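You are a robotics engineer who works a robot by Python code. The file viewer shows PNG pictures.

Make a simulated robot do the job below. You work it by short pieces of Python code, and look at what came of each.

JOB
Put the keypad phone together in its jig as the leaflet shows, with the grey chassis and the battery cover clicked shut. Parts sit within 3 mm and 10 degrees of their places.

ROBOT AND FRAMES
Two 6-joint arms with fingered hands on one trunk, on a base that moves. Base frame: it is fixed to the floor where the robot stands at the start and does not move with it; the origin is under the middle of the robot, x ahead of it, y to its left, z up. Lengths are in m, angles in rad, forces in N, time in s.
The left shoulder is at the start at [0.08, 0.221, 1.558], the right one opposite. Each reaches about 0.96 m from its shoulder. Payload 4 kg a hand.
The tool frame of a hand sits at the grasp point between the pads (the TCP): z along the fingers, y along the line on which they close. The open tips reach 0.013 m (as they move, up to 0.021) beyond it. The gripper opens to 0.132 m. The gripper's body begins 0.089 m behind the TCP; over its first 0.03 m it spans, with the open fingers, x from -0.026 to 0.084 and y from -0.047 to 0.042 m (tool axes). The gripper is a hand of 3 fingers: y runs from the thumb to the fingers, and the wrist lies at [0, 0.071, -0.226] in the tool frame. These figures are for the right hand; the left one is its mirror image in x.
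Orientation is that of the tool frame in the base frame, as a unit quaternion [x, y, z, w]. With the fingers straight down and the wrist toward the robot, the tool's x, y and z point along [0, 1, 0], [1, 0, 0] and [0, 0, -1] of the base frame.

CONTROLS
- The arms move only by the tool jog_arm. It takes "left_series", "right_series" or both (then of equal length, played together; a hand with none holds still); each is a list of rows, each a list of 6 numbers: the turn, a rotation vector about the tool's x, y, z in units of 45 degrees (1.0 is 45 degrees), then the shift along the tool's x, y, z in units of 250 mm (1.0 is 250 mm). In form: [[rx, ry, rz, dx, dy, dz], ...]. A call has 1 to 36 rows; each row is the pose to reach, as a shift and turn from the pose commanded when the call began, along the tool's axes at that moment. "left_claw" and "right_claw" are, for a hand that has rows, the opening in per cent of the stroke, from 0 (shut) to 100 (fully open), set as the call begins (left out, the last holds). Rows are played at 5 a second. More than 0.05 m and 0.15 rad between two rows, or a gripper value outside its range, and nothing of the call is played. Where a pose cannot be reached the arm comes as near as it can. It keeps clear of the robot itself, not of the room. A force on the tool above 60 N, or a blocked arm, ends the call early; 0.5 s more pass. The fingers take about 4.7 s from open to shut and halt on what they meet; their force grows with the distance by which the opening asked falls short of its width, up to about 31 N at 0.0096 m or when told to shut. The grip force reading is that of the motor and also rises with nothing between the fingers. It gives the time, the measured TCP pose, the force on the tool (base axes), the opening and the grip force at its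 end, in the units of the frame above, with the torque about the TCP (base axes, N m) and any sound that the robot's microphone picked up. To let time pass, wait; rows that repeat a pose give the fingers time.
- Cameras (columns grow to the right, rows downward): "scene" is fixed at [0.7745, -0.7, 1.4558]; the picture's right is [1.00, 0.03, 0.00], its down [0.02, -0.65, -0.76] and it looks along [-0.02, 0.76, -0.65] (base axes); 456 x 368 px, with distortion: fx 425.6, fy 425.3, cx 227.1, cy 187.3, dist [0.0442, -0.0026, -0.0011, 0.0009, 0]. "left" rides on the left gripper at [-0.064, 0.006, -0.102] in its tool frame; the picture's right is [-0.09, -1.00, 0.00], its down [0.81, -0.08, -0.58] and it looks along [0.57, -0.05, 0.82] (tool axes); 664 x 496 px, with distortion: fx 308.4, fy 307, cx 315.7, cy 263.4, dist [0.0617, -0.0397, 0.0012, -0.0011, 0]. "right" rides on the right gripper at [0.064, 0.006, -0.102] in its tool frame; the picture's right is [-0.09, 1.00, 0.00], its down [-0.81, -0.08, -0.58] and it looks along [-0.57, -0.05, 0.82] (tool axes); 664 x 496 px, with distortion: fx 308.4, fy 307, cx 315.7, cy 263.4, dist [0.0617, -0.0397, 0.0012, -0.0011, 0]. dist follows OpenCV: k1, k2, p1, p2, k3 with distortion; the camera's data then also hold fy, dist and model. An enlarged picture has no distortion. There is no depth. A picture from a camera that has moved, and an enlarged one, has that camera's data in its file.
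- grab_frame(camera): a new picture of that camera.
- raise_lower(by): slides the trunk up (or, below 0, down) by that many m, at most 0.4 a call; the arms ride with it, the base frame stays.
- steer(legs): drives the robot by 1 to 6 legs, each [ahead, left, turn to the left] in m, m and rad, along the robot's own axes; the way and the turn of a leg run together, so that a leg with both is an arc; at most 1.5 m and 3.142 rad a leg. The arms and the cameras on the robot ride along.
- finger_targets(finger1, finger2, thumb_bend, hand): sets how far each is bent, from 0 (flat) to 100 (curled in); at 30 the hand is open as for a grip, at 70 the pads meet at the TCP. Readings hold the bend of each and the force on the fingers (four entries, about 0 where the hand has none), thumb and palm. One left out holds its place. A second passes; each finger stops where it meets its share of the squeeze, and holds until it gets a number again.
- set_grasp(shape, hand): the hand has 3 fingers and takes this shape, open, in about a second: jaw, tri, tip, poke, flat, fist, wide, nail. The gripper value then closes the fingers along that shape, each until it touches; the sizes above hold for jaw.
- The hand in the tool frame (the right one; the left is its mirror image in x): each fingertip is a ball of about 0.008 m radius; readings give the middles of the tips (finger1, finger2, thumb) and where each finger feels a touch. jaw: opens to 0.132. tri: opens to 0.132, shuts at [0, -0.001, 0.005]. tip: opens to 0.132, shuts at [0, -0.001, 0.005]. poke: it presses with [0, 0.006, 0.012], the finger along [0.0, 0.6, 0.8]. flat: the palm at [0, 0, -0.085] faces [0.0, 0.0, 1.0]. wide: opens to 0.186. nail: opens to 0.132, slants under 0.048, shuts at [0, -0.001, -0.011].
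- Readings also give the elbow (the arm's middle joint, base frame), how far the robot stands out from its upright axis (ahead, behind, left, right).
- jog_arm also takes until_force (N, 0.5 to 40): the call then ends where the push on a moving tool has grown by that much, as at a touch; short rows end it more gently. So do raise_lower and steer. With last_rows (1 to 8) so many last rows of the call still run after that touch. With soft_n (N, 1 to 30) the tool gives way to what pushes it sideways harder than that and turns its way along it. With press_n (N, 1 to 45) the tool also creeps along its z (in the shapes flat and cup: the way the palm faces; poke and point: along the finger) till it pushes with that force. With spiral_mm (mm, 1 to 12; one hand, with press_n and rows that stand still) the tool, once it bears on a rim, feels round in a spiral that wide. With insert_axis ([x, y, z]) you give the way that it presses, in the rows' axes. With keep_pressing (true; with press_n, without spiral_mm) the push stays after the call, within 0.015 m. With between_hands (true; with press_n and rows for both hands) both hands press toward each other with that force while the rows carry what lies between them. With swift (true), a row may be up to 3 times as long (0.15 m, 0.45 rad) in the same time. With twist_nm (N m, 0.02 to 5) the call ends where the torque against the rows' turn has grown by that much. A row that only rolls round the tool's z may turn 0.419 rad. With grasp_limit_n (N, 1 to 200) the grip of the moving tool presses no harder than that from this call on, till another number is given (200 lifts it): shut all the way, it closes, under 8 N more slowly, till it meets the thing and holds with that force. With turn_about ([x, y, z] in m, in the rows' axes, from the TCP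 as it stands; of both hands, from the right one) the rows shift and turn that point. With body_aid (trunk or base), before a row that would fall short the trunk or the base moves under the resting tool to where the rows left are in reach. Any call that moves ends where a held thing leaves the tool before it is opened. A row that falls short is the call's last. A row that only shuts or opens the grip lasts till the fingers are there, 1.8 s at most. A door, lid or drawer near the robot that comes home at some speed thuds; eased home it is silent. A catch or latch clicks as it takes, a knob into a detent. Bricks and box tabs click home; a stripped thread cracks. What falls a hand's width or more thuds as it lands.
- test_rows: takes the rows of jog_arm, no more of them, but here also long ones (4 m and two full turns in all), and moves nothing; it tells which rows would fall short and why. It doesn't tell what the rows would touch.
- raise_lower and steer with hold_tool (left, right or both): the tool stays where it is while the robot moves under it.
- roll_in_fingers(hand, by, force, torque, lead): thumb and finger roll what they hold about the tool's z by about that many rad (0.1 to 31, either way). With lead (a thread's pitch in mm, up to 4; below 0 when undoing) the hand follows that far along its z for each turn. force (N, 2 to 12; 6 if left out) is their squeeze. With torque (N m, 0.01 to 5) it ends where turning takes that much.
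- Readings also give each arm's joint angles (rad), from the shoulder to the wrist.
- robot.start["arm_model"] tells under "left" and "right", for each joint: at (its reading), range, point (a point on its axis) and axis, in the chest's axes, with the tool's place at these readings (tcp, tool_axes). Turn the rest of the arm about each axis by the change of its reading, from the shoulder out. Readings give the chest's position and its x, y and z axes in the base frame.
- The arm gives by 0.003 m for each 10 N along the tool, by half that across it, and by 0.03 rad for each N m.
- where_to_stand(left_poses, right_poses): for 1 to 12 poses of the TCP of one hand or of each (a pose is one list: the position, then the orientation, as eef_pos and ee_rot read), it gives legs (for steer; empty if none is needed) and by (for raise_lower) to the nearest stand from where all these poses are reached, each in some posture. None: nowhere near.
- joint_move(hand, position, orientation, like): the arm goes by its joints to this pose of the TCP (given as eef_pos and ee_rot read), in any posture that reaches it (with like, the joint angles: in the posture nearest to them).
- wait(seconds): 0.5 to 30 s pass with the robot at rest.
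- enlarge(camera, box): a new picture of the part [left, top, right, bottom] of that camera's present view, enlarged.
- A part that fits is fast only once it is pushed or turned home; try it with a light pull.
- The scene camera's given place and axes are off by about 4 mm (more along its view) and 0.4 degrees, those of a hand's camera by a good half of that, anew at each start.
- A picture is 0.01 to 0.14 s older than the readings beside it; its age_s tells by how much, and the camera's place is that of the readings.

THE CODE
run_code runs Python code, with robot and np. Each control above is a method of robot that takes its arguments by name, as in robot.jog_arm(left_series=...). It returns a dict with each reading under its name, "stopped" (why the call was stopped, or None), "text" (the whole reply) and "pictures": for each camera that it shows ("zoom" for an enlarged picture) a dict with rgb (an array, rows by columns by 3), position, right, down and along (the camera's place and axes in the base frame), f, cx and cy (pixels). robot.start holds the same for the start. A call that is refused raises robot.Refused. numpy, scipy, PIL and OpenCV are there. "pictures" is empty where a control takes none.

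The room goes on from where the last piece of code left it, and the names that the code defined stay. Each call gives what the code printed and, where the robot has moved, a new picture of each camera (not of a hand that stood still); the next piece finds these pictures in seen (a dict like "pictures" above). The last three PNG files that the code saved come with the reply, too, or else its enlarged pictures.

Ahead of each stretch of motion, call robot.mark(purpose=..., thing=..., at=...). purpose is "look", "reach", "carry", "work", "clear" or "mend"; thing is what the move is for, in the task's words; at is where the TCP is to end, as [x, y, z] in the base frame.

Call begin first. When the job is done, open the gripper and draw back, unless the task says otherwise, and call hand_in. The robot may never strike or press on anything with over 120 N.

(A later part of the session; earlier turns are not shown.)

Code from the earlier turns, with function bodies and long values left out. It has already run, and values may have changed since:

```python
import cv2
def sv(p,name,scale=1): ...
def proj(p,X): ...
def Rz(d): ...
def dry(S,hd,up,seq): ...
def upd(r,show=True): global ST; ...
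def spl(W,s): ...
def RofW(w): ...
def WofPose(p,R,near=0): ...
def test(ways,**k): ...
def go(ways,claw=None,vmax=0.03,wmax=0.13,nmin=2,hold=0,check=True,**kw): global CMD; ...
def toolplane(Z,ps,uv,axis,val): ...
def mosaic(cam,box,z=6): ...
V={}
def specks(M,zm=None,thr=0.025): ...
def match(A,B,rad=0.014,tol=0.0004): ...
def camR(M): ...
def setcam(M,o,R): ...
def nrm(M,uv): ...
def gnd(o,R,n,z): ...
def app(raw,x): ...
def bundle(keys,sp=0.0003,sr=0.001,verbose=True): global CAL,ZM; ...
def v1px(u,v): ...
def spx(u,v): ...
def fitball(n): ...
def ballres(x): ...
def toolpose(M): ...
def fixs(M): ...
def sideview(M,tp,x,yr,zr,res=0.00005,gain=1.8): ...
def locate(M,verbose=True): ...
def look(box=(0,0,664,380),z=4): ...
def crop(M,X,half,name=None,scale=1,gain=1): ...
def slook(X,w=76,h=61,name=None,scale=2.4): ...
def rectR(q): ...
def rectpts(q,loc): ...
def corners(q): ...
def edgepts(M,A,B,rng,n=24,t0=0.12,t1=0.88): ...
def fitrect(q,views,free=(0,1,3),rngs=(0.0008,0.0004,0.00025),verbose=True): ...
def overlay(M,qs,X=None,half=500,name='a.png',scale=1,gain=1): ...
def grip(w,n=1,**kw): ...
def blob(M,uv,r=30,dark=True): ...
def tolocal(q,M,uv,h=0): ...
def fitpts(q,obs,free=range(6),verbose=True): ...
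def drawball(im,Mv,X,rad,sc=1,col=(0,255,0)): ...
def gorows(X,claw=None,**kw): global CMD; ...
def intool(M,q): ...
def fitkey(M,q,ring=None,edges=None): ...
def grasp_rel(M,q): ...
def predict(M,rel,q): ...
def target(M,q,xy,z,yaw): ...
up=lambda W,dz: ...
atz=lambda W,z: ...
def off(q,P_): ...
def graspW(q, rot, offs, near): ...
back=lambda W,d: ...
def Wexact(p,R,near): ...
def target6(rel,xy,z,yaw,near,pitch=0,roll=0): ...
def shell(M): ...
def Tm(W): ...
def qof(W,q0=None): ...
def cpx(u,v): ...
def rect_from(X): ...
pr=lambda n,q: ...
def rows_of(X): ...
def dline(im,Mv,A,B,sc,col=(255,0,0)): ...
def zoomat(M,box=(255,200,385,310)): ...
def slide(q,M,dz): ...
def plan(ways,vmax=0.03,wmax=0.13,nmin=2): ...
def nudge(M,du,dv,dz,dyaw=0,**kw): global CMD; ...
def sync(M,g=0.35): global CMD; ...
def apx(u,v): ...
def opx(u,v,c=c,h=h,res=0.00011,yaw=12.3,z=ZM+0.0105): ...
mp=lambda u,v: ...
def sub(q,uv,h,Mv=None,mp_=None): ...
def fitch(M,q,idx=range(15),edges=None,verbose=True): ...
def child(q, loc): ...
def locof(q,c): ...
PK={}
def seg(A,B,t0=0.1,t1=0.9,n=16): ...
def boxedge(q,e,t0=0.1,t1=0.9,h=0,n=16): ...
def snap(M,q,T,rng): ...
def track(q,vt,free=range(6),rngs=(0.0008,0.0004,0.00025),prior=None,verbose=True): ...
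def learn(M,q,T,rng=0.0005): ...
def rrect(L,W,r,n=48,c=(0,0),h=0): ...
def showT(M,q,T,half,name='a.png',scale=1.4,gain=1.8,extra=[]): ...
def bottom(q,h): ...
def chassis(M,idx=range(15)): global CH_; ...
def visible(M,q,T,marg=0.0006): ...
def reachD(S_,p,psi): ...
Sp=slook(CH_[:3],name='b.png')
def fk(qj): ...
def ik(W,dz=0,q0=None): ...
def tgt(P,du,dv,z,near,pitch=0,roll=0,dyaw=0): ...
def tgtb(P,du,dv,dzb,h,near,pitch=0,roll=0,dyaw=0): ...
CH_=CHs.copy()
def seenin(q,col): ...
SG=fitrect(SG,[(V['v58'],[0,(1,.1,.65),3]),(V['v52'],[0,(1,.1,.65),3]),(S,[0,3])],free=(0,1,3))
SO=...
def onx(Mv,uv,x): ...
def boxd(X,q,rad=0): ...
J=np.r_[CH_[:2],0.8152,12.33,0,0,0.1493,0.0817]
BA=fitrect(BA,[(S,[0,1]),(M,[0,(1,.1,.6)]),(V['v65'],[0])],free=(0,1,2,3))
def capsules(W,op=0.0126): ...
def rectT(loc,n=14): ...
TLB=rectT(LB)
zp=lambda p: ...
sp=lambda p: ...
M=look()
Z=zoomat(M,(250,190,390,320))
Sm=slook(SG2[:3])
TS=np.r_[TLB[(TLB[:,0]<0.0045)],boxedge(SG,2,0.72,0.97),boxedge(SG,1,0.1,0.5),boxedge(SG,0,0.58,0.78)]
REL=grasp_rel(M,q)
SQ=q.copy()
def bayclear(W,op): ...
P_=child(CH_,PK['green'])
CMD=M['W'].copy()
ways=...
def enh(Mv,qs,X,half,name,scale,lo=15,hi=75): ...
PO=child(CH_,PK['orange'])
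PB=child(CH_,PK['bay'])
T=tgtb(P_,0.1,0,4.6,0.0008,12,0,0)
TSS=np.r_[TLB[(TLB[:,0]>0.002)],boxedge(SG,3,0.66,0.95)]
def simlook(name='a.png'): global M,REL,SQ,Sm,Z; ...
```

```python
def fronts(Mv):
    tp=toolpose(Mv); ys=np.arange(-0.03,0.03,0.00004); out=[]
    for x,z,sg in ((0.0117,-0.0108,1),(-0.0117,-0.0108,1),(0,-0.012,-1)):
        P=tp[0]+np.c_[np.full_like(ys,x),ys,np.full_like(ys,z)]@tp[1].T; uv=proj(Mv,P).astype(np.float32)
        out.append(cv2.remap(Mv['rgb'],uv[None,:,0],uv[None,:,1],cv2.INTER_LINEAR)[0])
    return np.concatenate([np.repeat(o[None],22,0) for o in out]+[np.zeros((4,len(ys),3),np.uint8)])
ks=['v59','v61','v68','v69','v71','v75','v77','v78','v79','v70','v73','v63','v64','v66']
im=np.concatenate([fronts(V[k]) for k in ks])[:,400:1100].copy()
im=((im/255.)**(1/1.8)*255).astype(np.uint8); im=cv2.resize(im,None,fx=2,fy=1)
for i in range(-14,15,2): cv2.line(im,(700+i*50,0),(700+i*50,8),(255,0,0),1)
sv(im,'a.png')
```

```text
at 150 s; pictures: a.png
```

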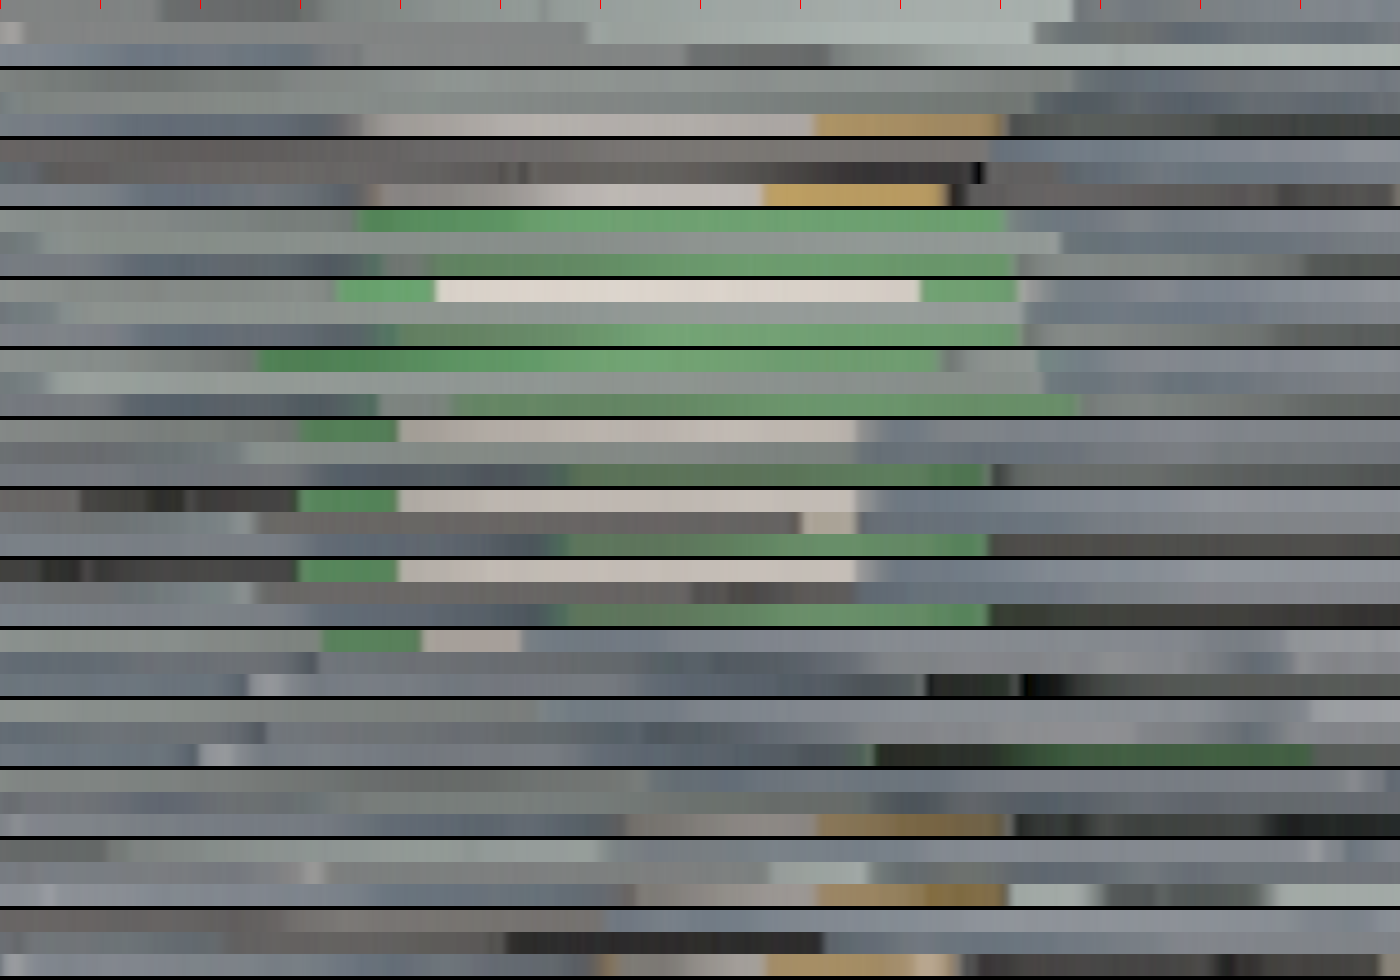

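```python
r=nudge(M,-0.55,0.12,0.2)
simlook()
```

```text
t 150.6 p [ 0.741  -0.0901  0.8303] psi 12.69 z [-0.0724 -0.0137 -0.9973] F [0.1, -1.5, 0.2] w 0.0052 g 5.4 stop None
   tips [[0.0125, 0.0108, -0.0105], [-0.012, 0.0106, -0.011], [0.0002, -0.0118, -0.012]] ff [2.3, 2.5, 0.1, 0.0, 5.0, 0.0]
    right_touch: [[0.0092, 0.0042, -0.0035], [-0.0088, 0.0053, -0.0032], [0.0002, -0.0105, -0.0019]] | right joints allow a turn about the tool's z of: [2.443, -0.175]
    err [ 0.0001  0.001   0.0016 -0.0531  0.0138 -0.0461]
specks 72 of 107 rms 0.055 
 tool [ 0.7413 -0.0906  0.8289 12.7215  4.2105  0.1869] 
 vs cam reading [-0.8833  0.229   1.0883 -0.0332  0.0187  0.0315] 
 vs cmd [ 0.3743  0.5452  0.2612 -0.0119 -0.002  -0.0024]
v80
track [739.62 -90.17 832.45  12.79  -0.12  -0.11] n 96 med 0.12 p90 0.16
offset u 0.71 v 0.42 z 4.46 yaw 0.15
track [739.62 -90.28 832.27  12.95  -0.32  -0.25] n 134 med 0.06 p90 0.26
[ 0.0007 -0.0018 -0.0032]
offset u 0.69 v 0.31 z 4.28 yaw 0.31
b.png origin 122 64 scale 4.5
at 151 s; pictures: scene, a.png, b.png
```

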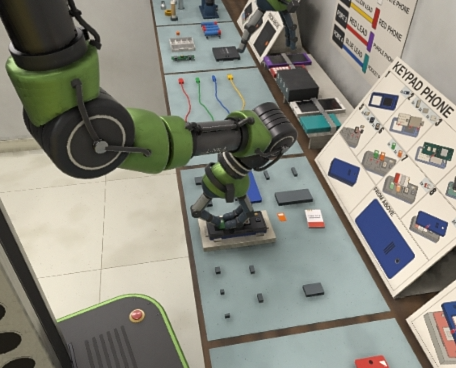

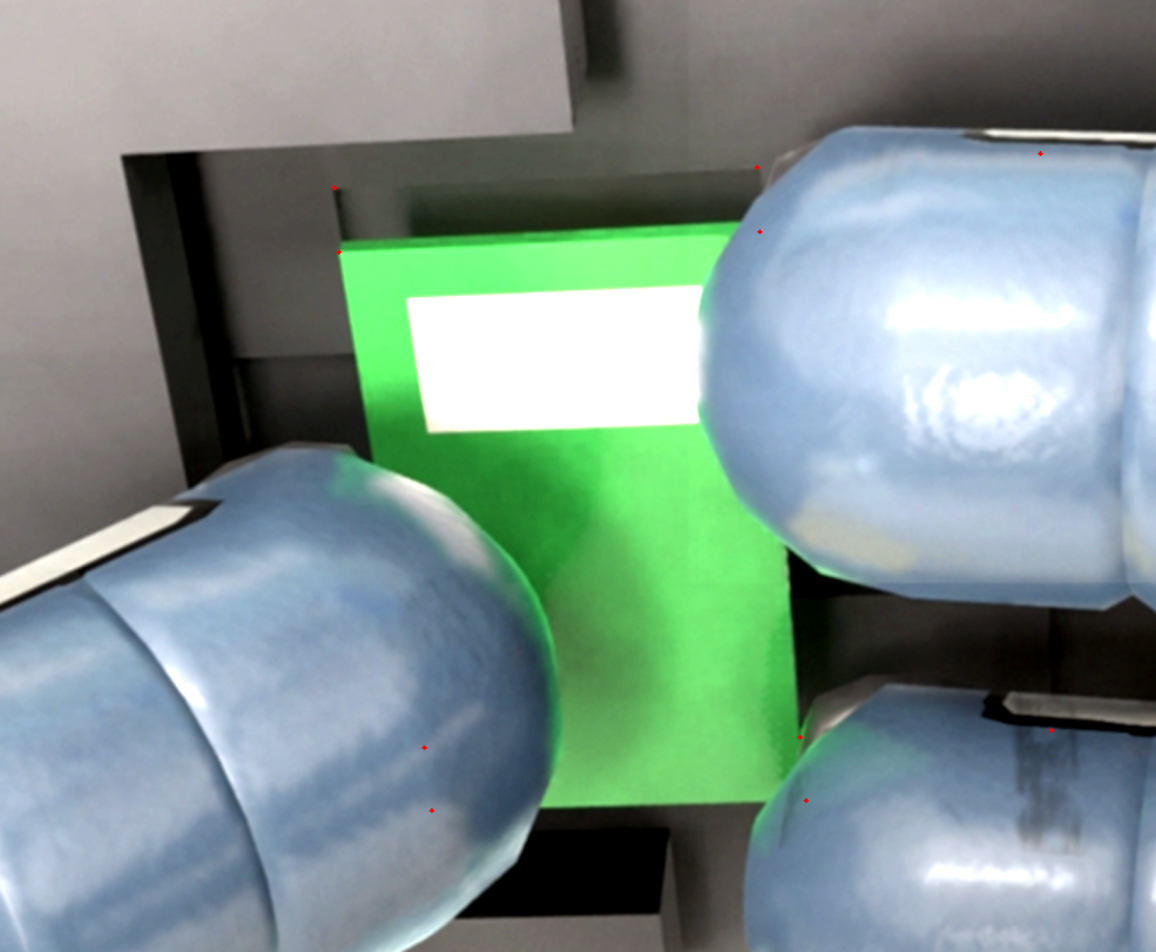

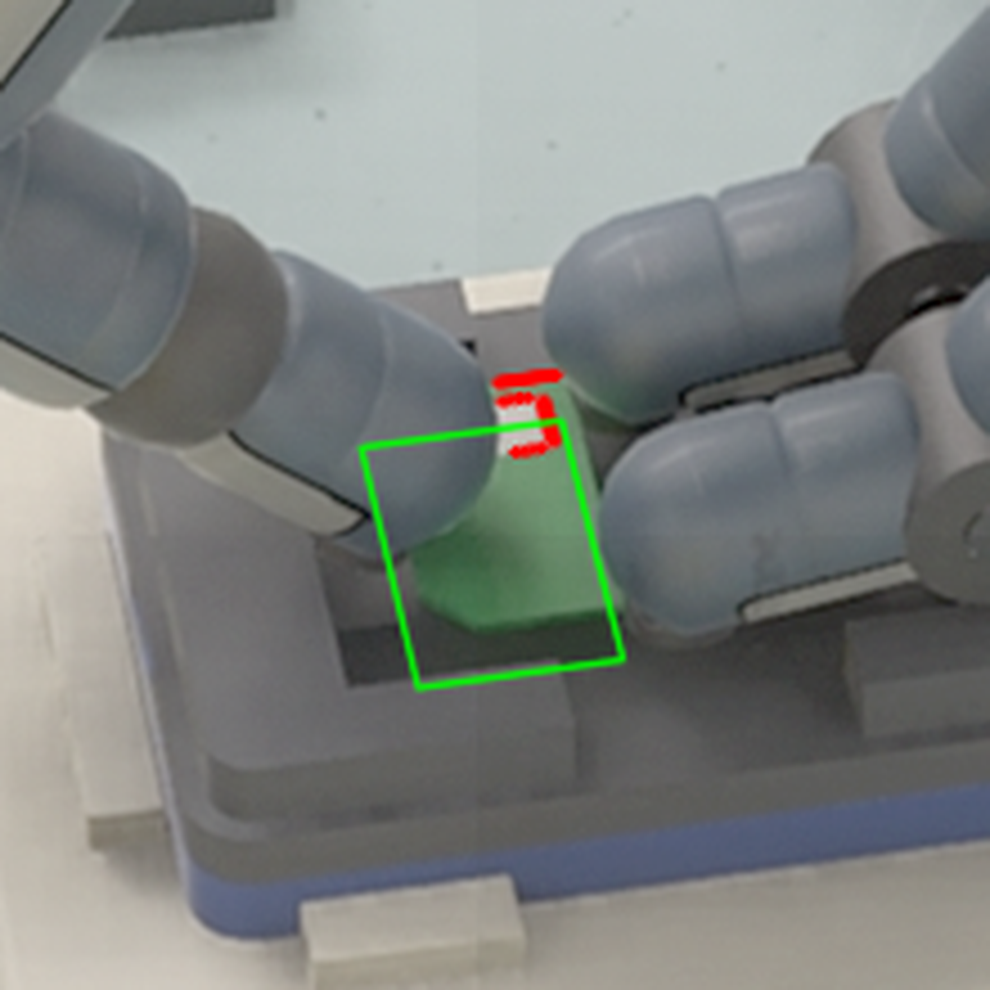

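```python
r=nudge(M,-0.48,-0.25,-0.05)
simlook()
```

```text
t 152.0 p [ 0.7401 -0.0895  0.8294] psi 12.69 z [-0.0724 -0.0137 -0.9973] F [-0.6, -0.2, 0.0] w 0.0052 g 5.2 stop None
   tips [[0.0125, 0.0108, -0.0105], [-0.012, 0.0106, -0.011], [0.0002, -0.0118, -0.012]] ff [2.4, 2.5, 0.0, 0.1, 4.9, 0.1]
    right_touch: [[0.0106, 0.0049, -0.0032], [-0.0089, 0.0048, -0.0026], [-0.0003, -0.0103, -0.0017]] | right joints allow a turn about the tool's z of: [2.443, -0.175]
    err [-0.0008  0.0014  0.0005 -0.0412  0.0158 -0.0437]
specks 72 of 107 rms 0.057 
 tool [ 0.74   -0.0907  0.8288 12.7172  4.2149  0.1827] 
 vs cam reading [-0.5098  0.6451  0.8748 -0.0312 -0.0085  0.0202] 
 vs cmd [-0.8757  0.2626 -0.0639 -0.0044  0.0044 -0.0042]
v81
track [738.32 -90.27 832.31  12.81  -0.11  -0.16] n 96 med 0.11 p90 0.16
offset u -0.57 v 0.59 z 4.31 yaw 0.18
track [738.33 -90.37 832.15  12.95  -0.33  -0.27] n 134 med 0.06 p90 0.25
[ 0.0007 -0.0018 -0.0032]
offset u -0.59 v 0.50 z 4.16 yaw 0.32
b.png origin 118 65 scale 4.5
at 152 s; pictures: scene, a.png, b.png
```

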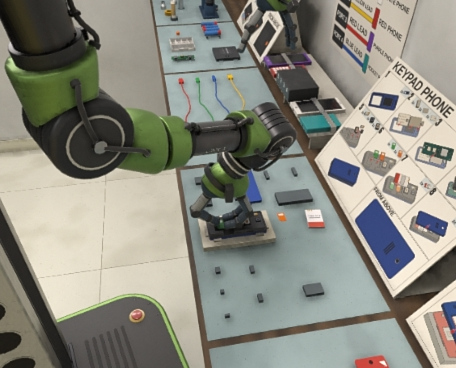

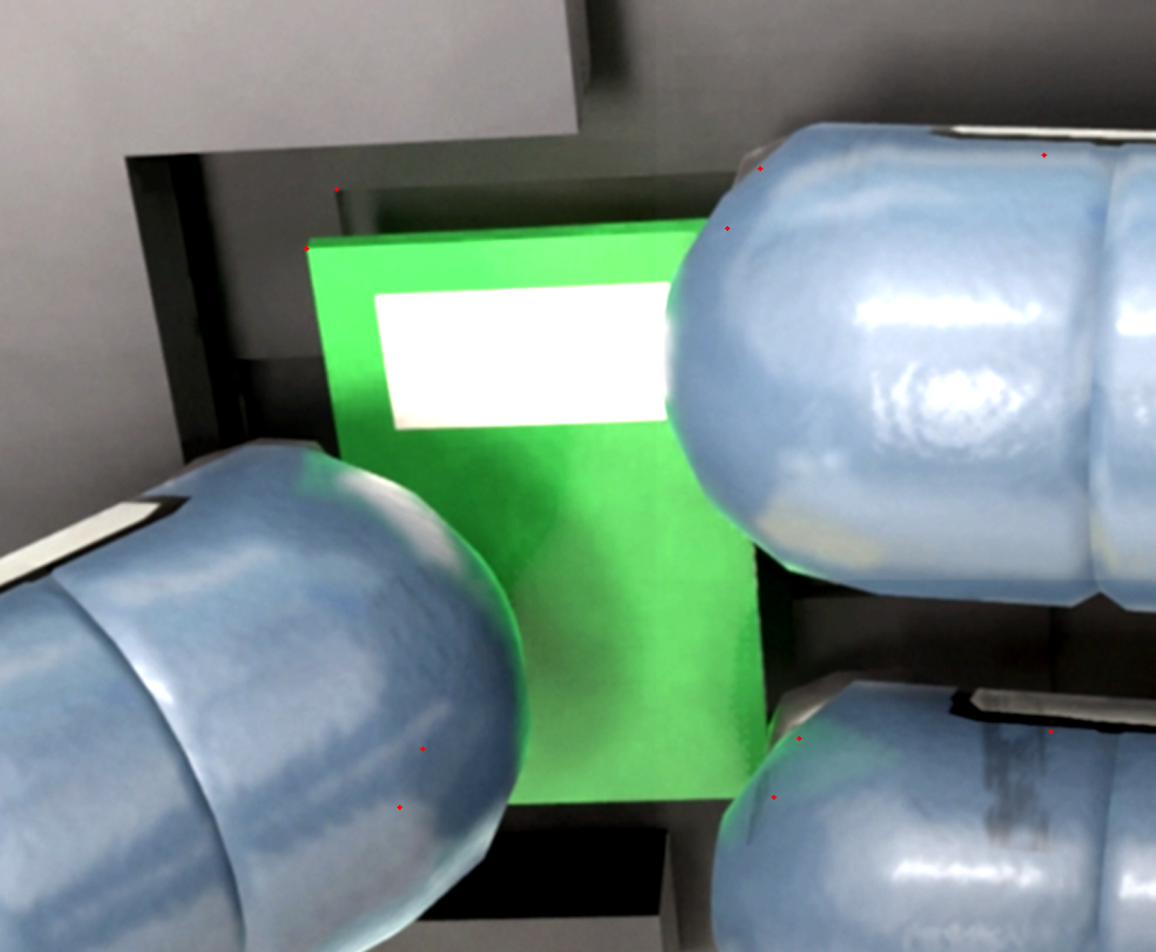

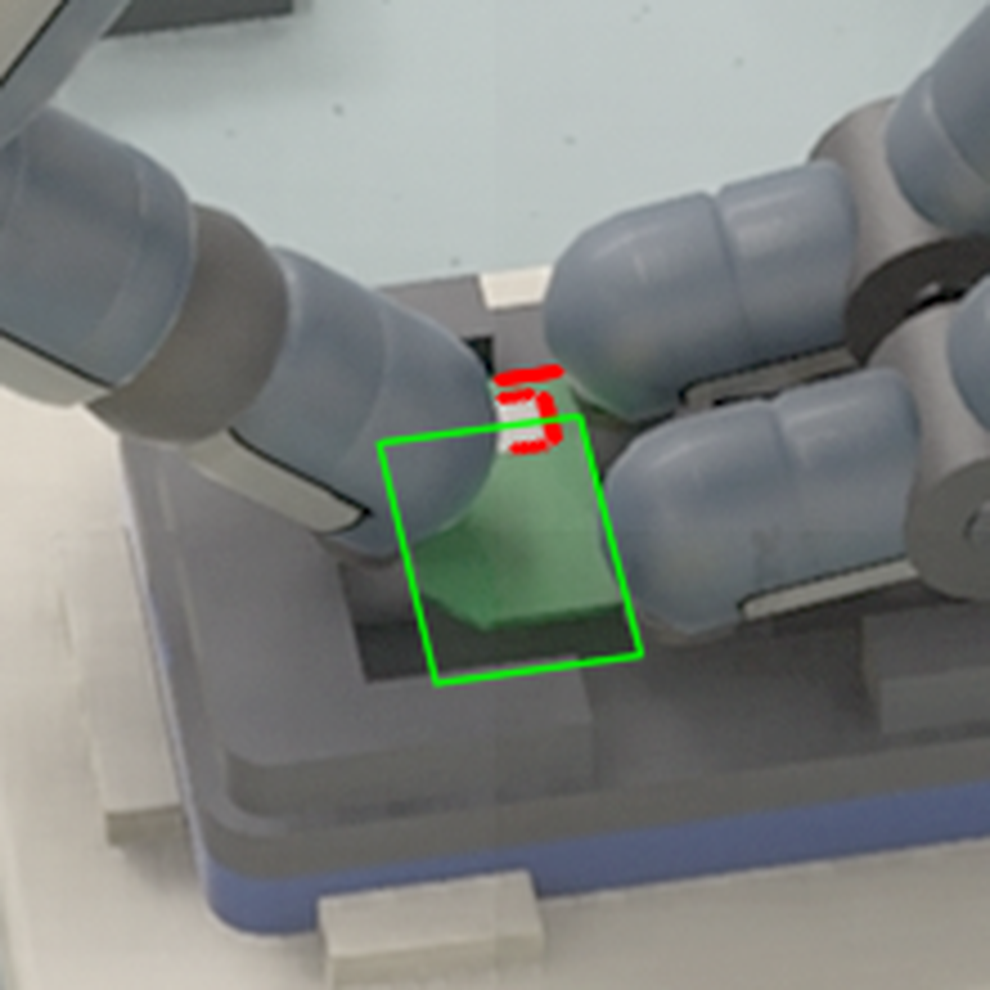

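```python
r=nudge(M,0.52,-0.40,0.05)
simlook()
```

```text
t 152.8 p [ 0.7413 -0.0903  0.8294] psi 12.69 z [-0.0724 -0.0137 -0.9973] F [-0.4, -0.2, 0.1] w 0.0056 g 4.7 stop None
   tips [[0.0125, 0.0107, -0.0103], [-0.012, 0.0106, -0.011], [0.0002, -0.0118, -0.012]] ff [2.9, 2.2, 0.0, 0.0, 5.2, 0.1]
    right_mean force: [0.21, 0.04, 0.31] | right_touch: [[0.0102, 0.0061, -0.0031], [-0.0105, 0.0062, -0.0022], [0.0017, -0.0092, -0.0016]] | right joints allow a turn about the tool's z of: [2.443, -0.175]
    err [ 0.0007  0.0007  0.0005 -0.0368  0.0114 -0.0394]
specks 75 of 109 rms 0.060 
 tool [ 0.7408 -0.091   0.8292 12.7242  4.2088  0.1856] 
 vs cam reading [-0.0979 -0.252   0.7183 -0.0804  0.0821  0.0049] 
 vs cmd [ 0.2414 -0.047   0.3505  0.007  -0.0061  0.0029]
v82
track [739.4  -90.6  832.65  13.02   0.88  -0.16] n 96 med 0.11 p90 0.18
offset u 0.40 v 0.04 z 4.65 yaw 0.38
track [739.4  -90.63 832.6   13.04   0.89  -0.19] n 134 med 0.04 p90 0.25
[ 0.0007 -0.0015 -0.0033]
offset u 0.39 v 0.01 z 4.61 yaw 0.40
b.png origin 121 64 scale 4.5
at 153 s; pictures: scene, a.png, b.png
```

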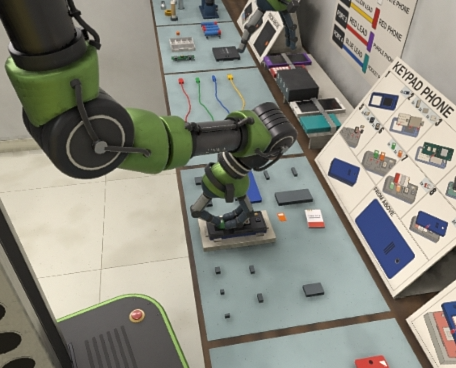

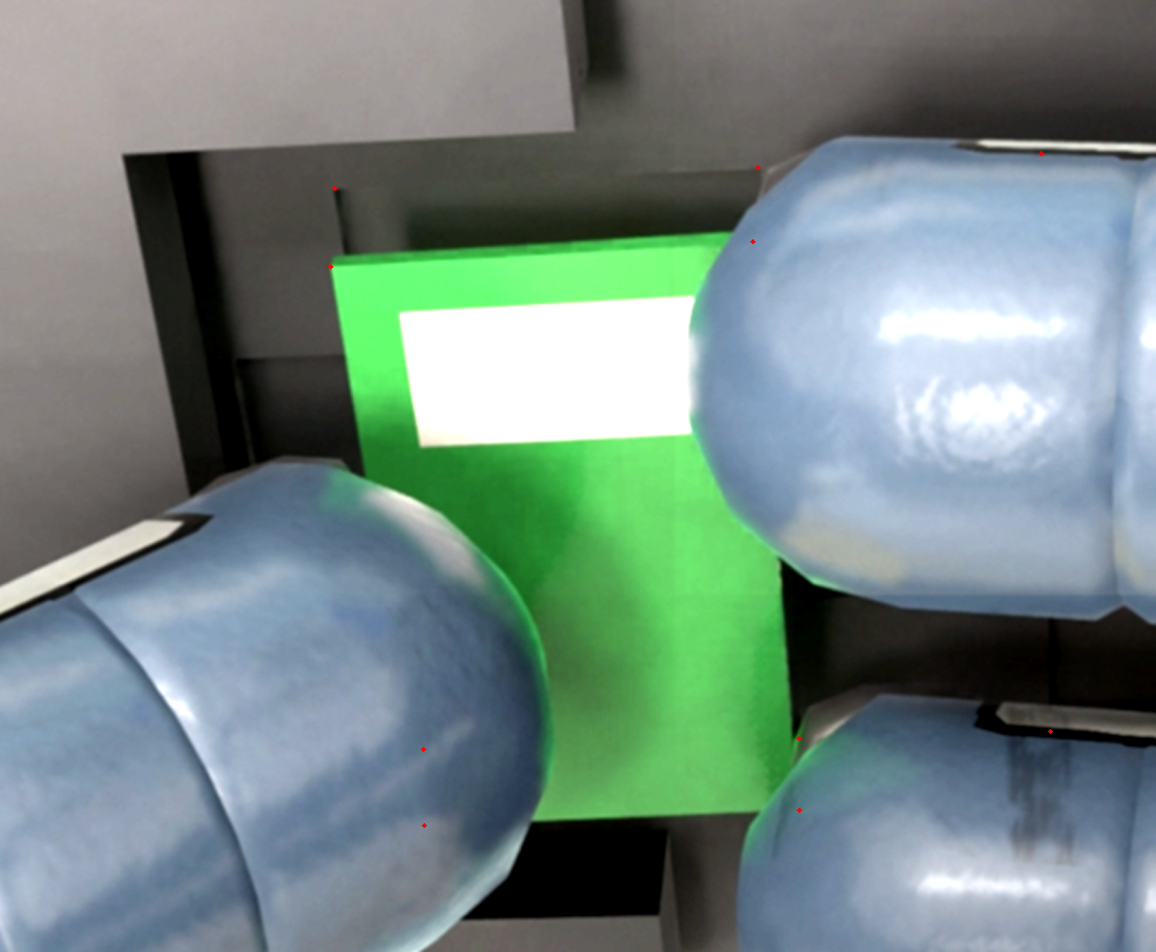

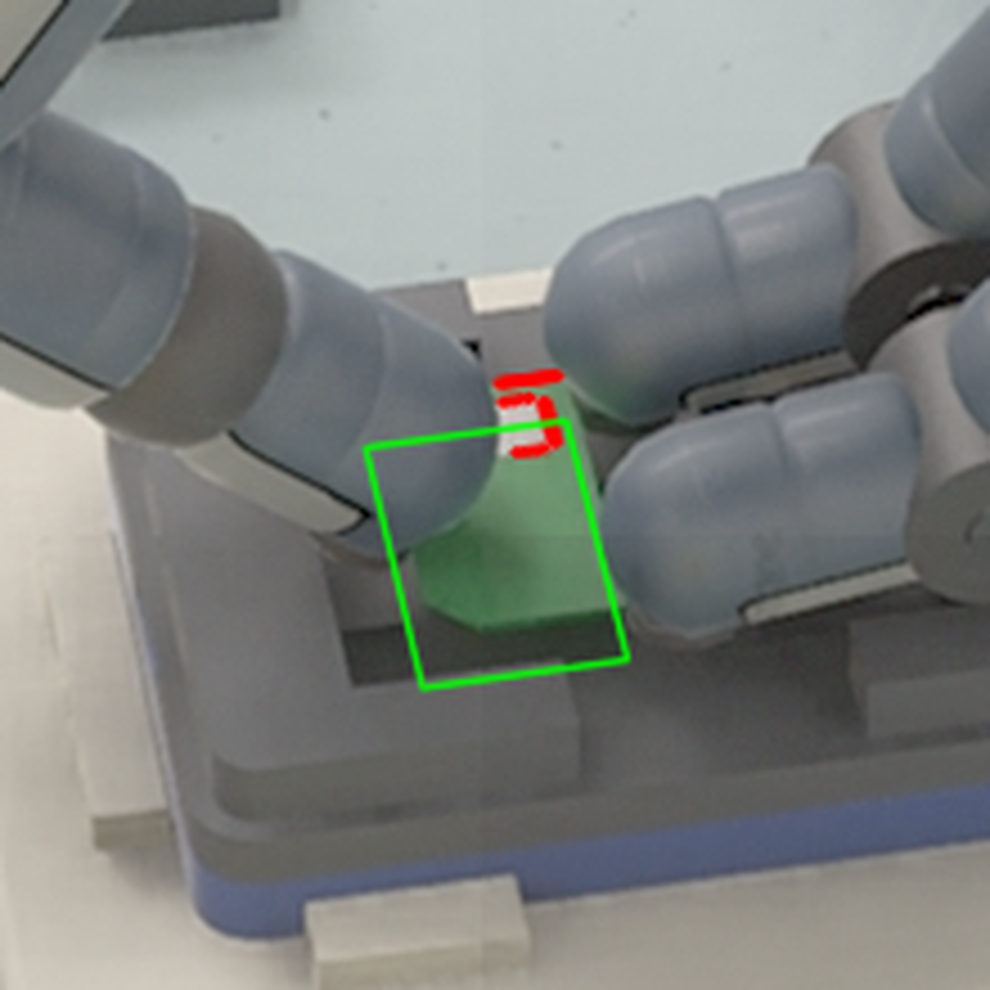

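```python
robot.mark(purpose='clear',thing='green SIM card',at=[float(a) for a in CMD[:3]])
r=grip(0.0090)
M=look(); Z=zoomat(M,(250,190,390,320)); Sm=slook(P_[:3])
enh(Z,[P_,PO],P_[:3],(340,280),'a.png',1.7,15,100); crop(Sm,P_[:3],110,'b.png',4.5,1.8)
```

```text
t 153.5 p [ 0.7413 -0.0903  0.8294] psi 12.69 z [-0.0724 -0.0137 -0.9973] F [-0.1, -0.4, 0.9] w 0.0091 g 0.1 stop None
   tips [[0.0118, 0.012, -0.0101], [-0.0118, 0.0119, -0.0113], [-0.0007, -0.0128, -0.0127]] ff [0.0, 0.1, 0.0, 0.0, 0.1, 0.0]
    right_mean force: [0.35, 0.17, 0.17] | right joints allow a turn about the tool's z of: [2.443, -0.175]
specks 73 of 109 rms 0.063 
 tool [ 0.7408 -0.091   0.8292 12.7193  4.2094  0.1836] 
 vs cam reading [-0.0165 -0.2692  0.704  -0.0798  0.0846  0.0018] 
 vs cmd [ 0.2195 -0.0618  0.3346  0.0022 -0.0055  0.0009]
v83
b.png origin 120 76 scale 4.5
at 154 s; pictures: scene, right, a.png, b.png
```

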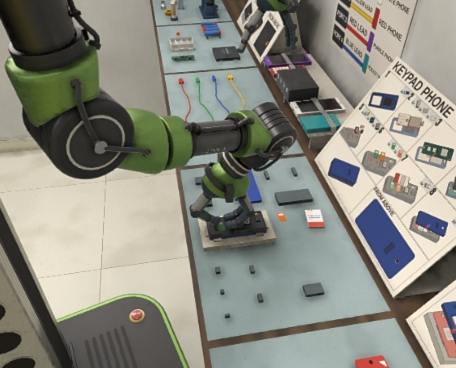

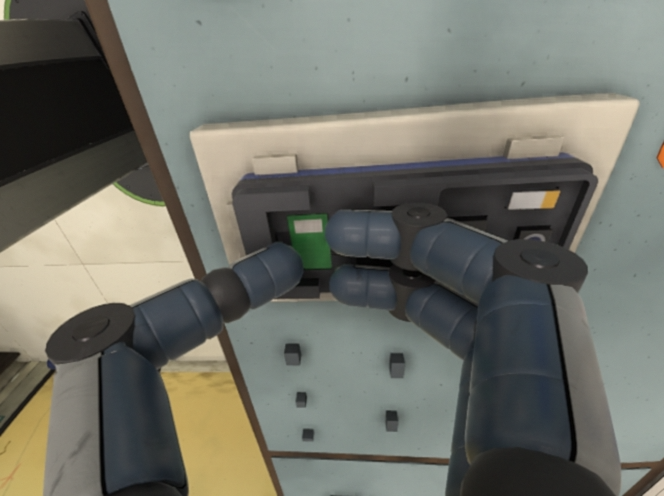

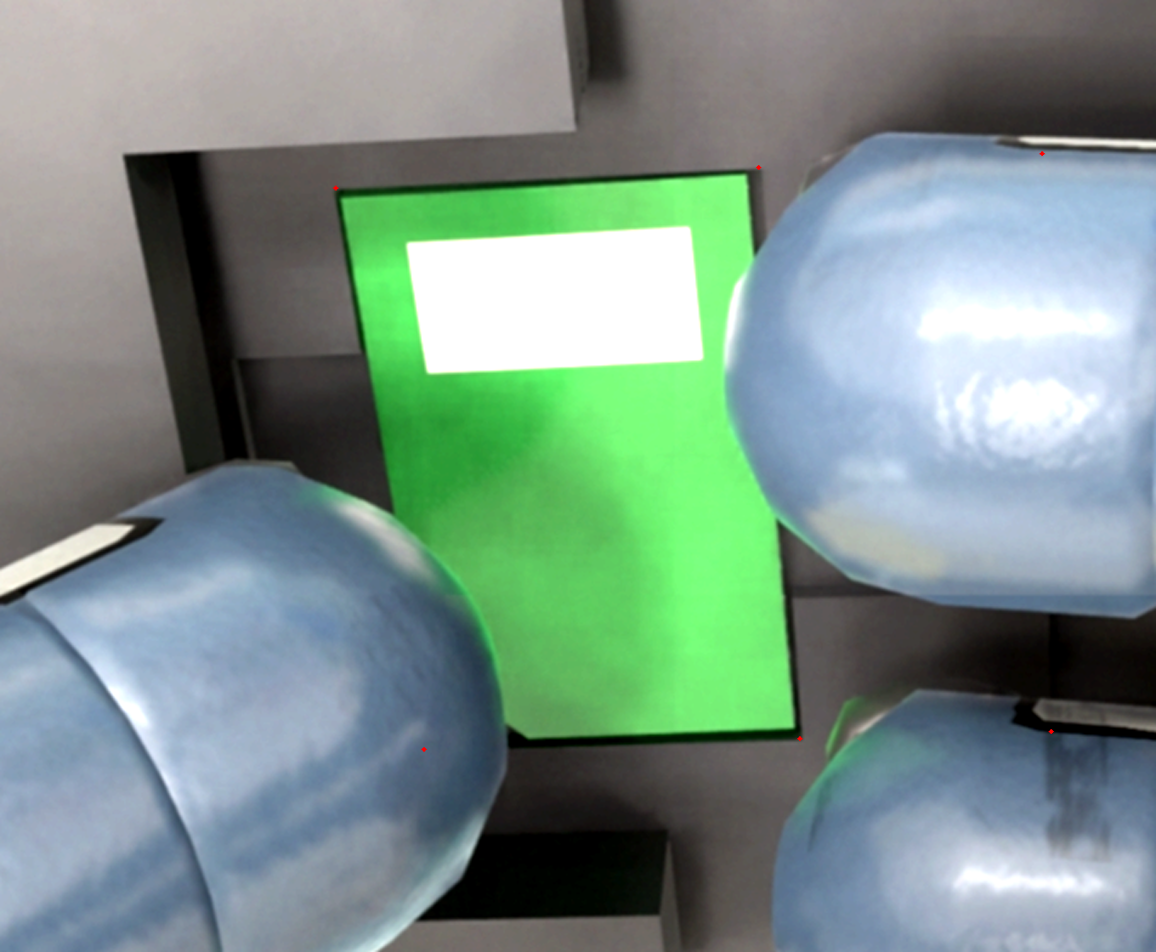

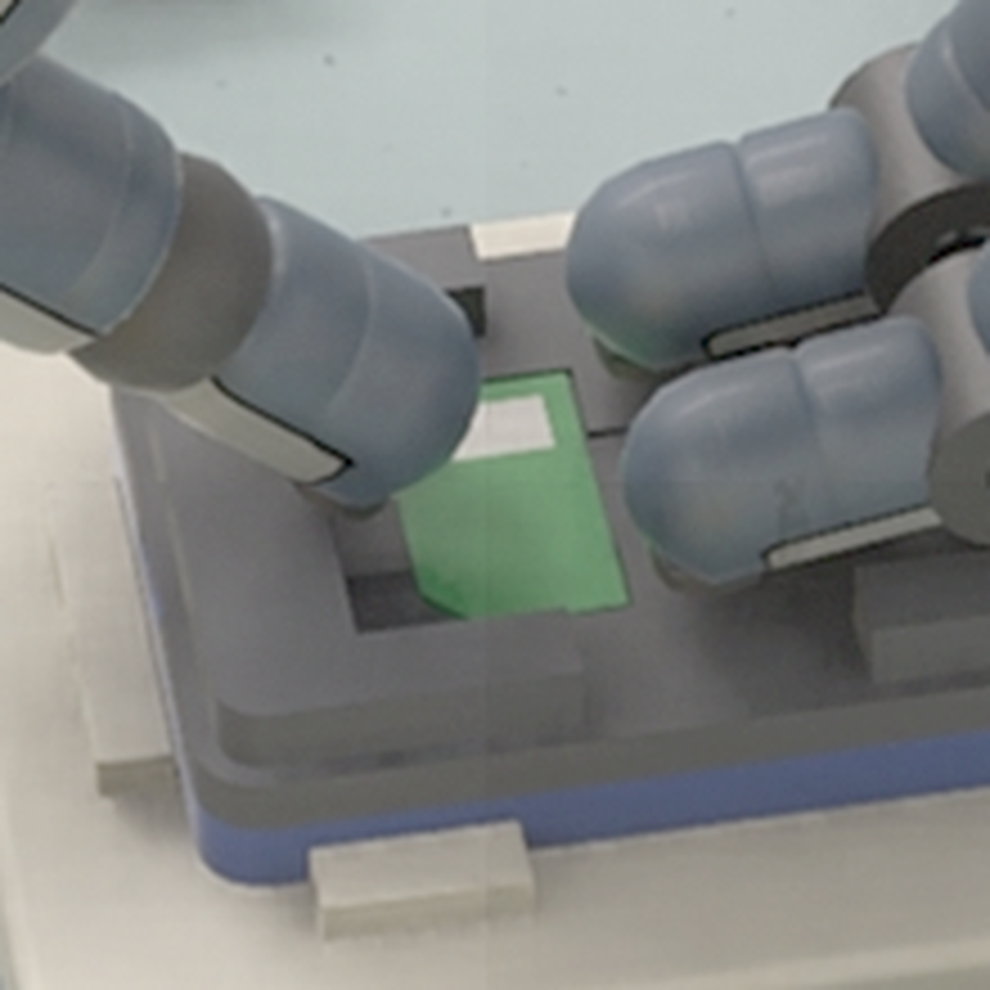

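```python
q=SG.copy(); q[:3]=P_[:3]-[0,0,0.0002]; q[3]=P_[3]
q=track(q,[(Z,np.r_[TLB,TS[-48:]]),(Sm,TSS)],rngs=(0.0004,0.0003)); off(q,P_)
SO=track(SO,[(V['v77'],TLB),(V['v71'],TLB)],free=(0,1,3))
sync(M,0.5)
G=graspW(SO,0,[0,-0.0020,-0.0032],12); G[4]=3.1; print(G,[round(boxd(capsules(G,0.009),b,rr)*1000,1) for b,rr in ((BA,0),(J,0),(CH_,0.005))])
Gu=atz(G,0.8028)
ways=[np.r_[CMD[:2]+[0.001,0],0.841,12.7,1,0],np.r_[0.78,-0.075,0.843,12.5,0,0],np.r_[0.86,-0.04,0.846,12.3,2,0],np.r_[G[:2]+[0.002,0],0.835,G[3:]],Gu]
for x in plan(ways,0.025): print(x,round(boxd(capsules(x,.009),CH_,0.005)*1000,1),round(boxd(capsules(x,.009),J)*1000,1),ik(x)[1].min().round(3))
test(ways,vmax=0.025)
```

```text
track [738.98 -90.87 826.89  13.5   -0.04  -0.15] n 148 med 0.04 p90 0.28
offset u -0.06 v -0.13 z -0.30 yaw 0.87
track [869.3  -35.02 802.98  12.26   0.     0.  ] n 115 med 0.16 p90 0.22
[ 0.8713 -0.0346  0.7998 12.2597  3.1     0.    ] [np.float64(6.3), np.float64(1.4), np.float64(3.2)]
[ 0.7437 -0.09    0.8361 12.6953  2.2785  0.0766] 5.4 23.0 0.038
[ 0.7571 -0.0845  0.8417 12.6194  0.6293  0.0019] 11.3 28.9 0.04
[ 0.779  -0.0753  0.8429 12.5218  0.3384  0.    ] 12.4 30.0 0.041
[ 0.8008 -0.0659  0.8438 12.4513  0.5856  0.    ] 13.4 31.0 0.042
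[ 0.8226 -0.0563  0.8446 12.3934  1.0663  0.    ] 14.4 31.8 0.048
[ 0.8444 -0.0468  0.8447 12.3385  1.6604  0.    ] 15.9 32.2 0.064
[ 0.8659 -0.0376  0.841  12.2821  2.4935  0.    ] 26.5 31.3 0.107
[ 0.8716 -0.0349  0.8213 12.262   3.0386  0.    ] 17.0 18.0 0.214
[ 0.8715 -0.0346  0.8083 12.2599  3.0957  0.    ] 8.7 8.0 0.3
[ 0.8713 -0.0346  0.8035 12.2597  3.0999  0.    ] 5.5 4.3 0.341
[ 0.8713 -0.0346  0.8028 12.2597  3.1     0.    ] 5.0 3.7 0.348
11 rows: every row is in reach
at 154 s; pictures: scene
```

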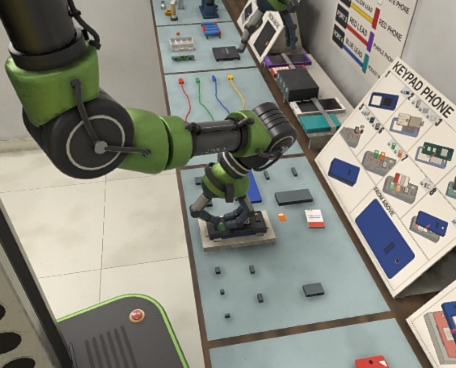

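```python
robot.mark(purpose='reach',thing='orange SIM card',at=[float(a) for a in G[:3]])
ways[-1]=atz(G,0.8034)
r=go(ways,vmax=0.023)
M=look(); SO=track(SO,[(M,visible(M,SO,TLB))],free=(0,1,3)); print(intool(M,SO)); Z=zoomat(M,(250,190,390,320))
overlay(Z,[SO],None,330,'a.png',1.6,1.5)
Sm=slook(SO[:3]); crop(Sm,SO[:3]-[0.015,0,0],150,'b.png',3.5,1.6)
```

```text
t 157.1 p [ 0.8704 -0.0349  0.8049] psi 12.35 z [-0.049  -0.0067 -0.9988] F [-0.3, -0.6, -0.5] w 0.0089 g 0.0 stop None
   tips [[0.0126, 0.0127, -0.0101], [-0.0112, 0.013, -0.0099], [-0.0007, -0.0128, -0.0127]] ff [0.0, 0.0, 0.0, 0.0, 0.0, 0.1]
    right joints allow a turn about the tool's z of: [2.618, -3.491]
    err [-0.0009 -0.0003  0.0015  0.0806 -0.2723  0.2242]
specks 55 of 91 rms 0.075 
 tool [ 0.8703 -0.0352  0.8042 12.3279  2.8644  0.224 ] 
 vs cam reading [-1.5846  0.0031  1.1215 -0.0766  0.0142 -0.0762] 
 vs cmd [-0.9233 -0.568   0.8123  0.0682 -0.2356  0.224 ]
v84
track [869.29 -34.92 802.98  12.17   0.     0.  ] n 50 med 0.03 p90 0.04
[ 0.0005 -0.0009  0.0013]
a.png origin 43 0 scale 1.6
b.png origin 39 34 scale 3.5
at 157 s; pictures: scene, right, a.png, b.png
```

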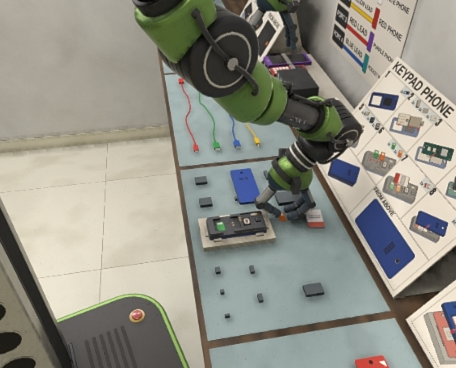

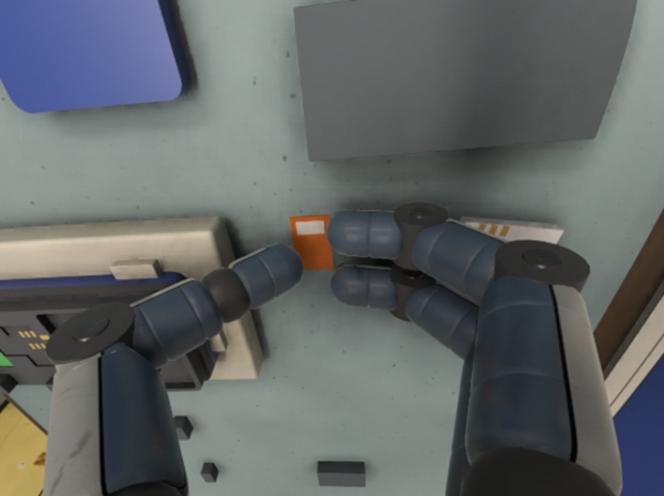

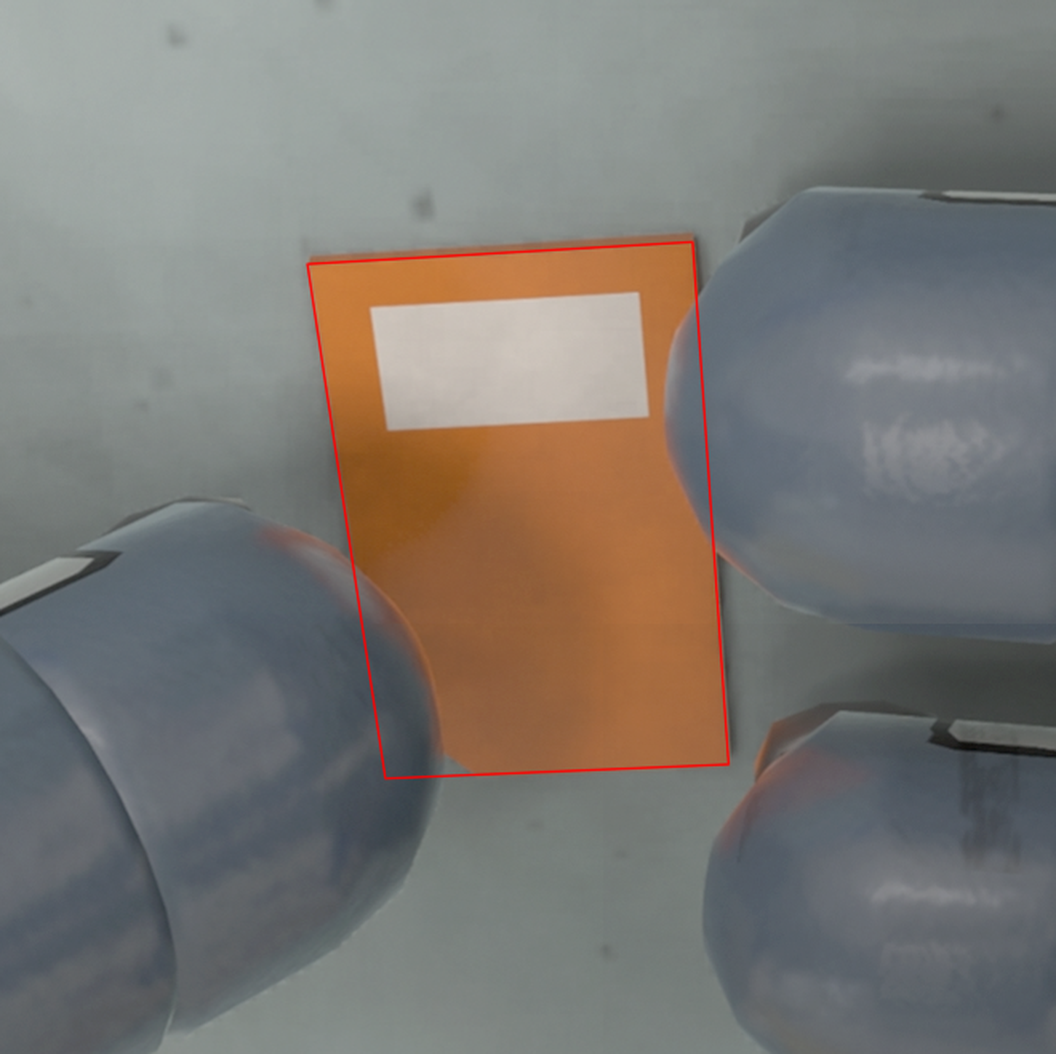

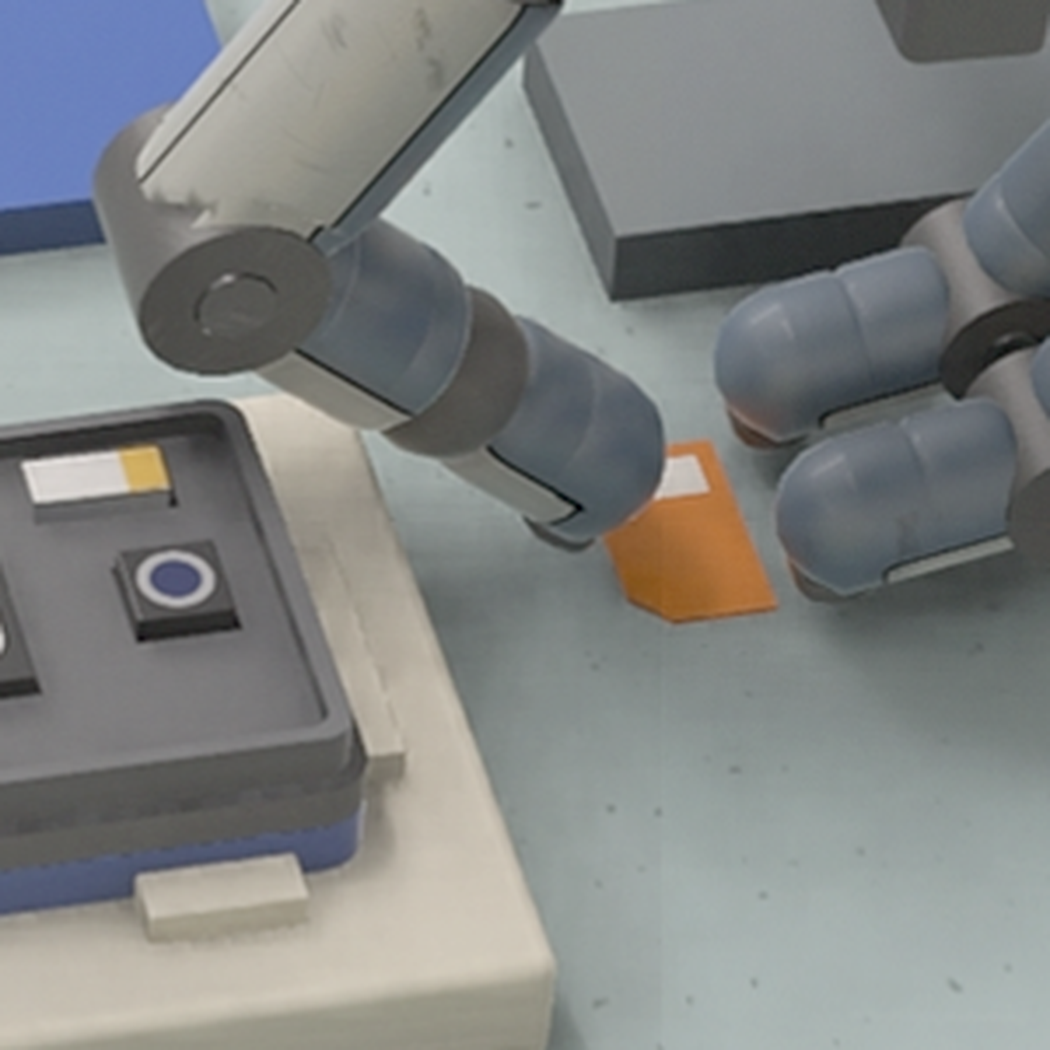

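```python
CMD=M['W'].copy(); T=CMD.copy(); T[:3]+=Rz(12.3)@np.array([0.0007,0.0003,-0.002]); T[4]=3.15; T[5]=0.1
r=gorows([CMD+(T-CMD)*0.7]+[T]*6,press_n=4)
M=look(); print(intool(M,SO))
Sm=slook(SO[:3]); crop(Sm,SO[:3],110,'b.png',4.5,1.6)
```

```text
t 158.7 p [ 0.8731 -0.0339  0.7985] psi 12.33 z [-0.0509 -0.0155 -0.9986] F [1.1, -0.5, 4.4] w 0.0097 g 0.0 stop None
   tips [[0.0118, 0.0124, -0.011], [-0.012, 0.0121, -0.011], [-0.0007, -0.0128, -0.0127]] ff [0.8, 0.5, 0.0, 0.0, 2.3, 0.0]
    right_mean force: [-0.11, -1.21, 4.57] | right_touch: [[0.0118, 0.0128, -0.0034], [-0.0117, 0.0131, -0.0034], [0.0021, -0.0112, -0.0014]] | right joints allow a turn about the tool's z of: [2.618, -3.491]
    err [ 0.0021  0.0008 -0.0037  0.0125 -0.109  -0.3416]
specks 53 of 81 rms 0.072 
 tool [ 0.8723 -0.0346  0.7994 12.3069  3.0427 -0.3126] 
 vs cam reading [-0.8075 -0.0581  1.0858 -0.0279  0.0575 -0.0709] 
 vs cmd [-0.78   -0.7129  0.9074 -0.0334  0.0017 -0.071 ]
v85
[ 0.0003 -0.0032 -0.0034]
b.png origin 120 75 scale 4.5
at 159 s; pictures: scene, right, b.png
```

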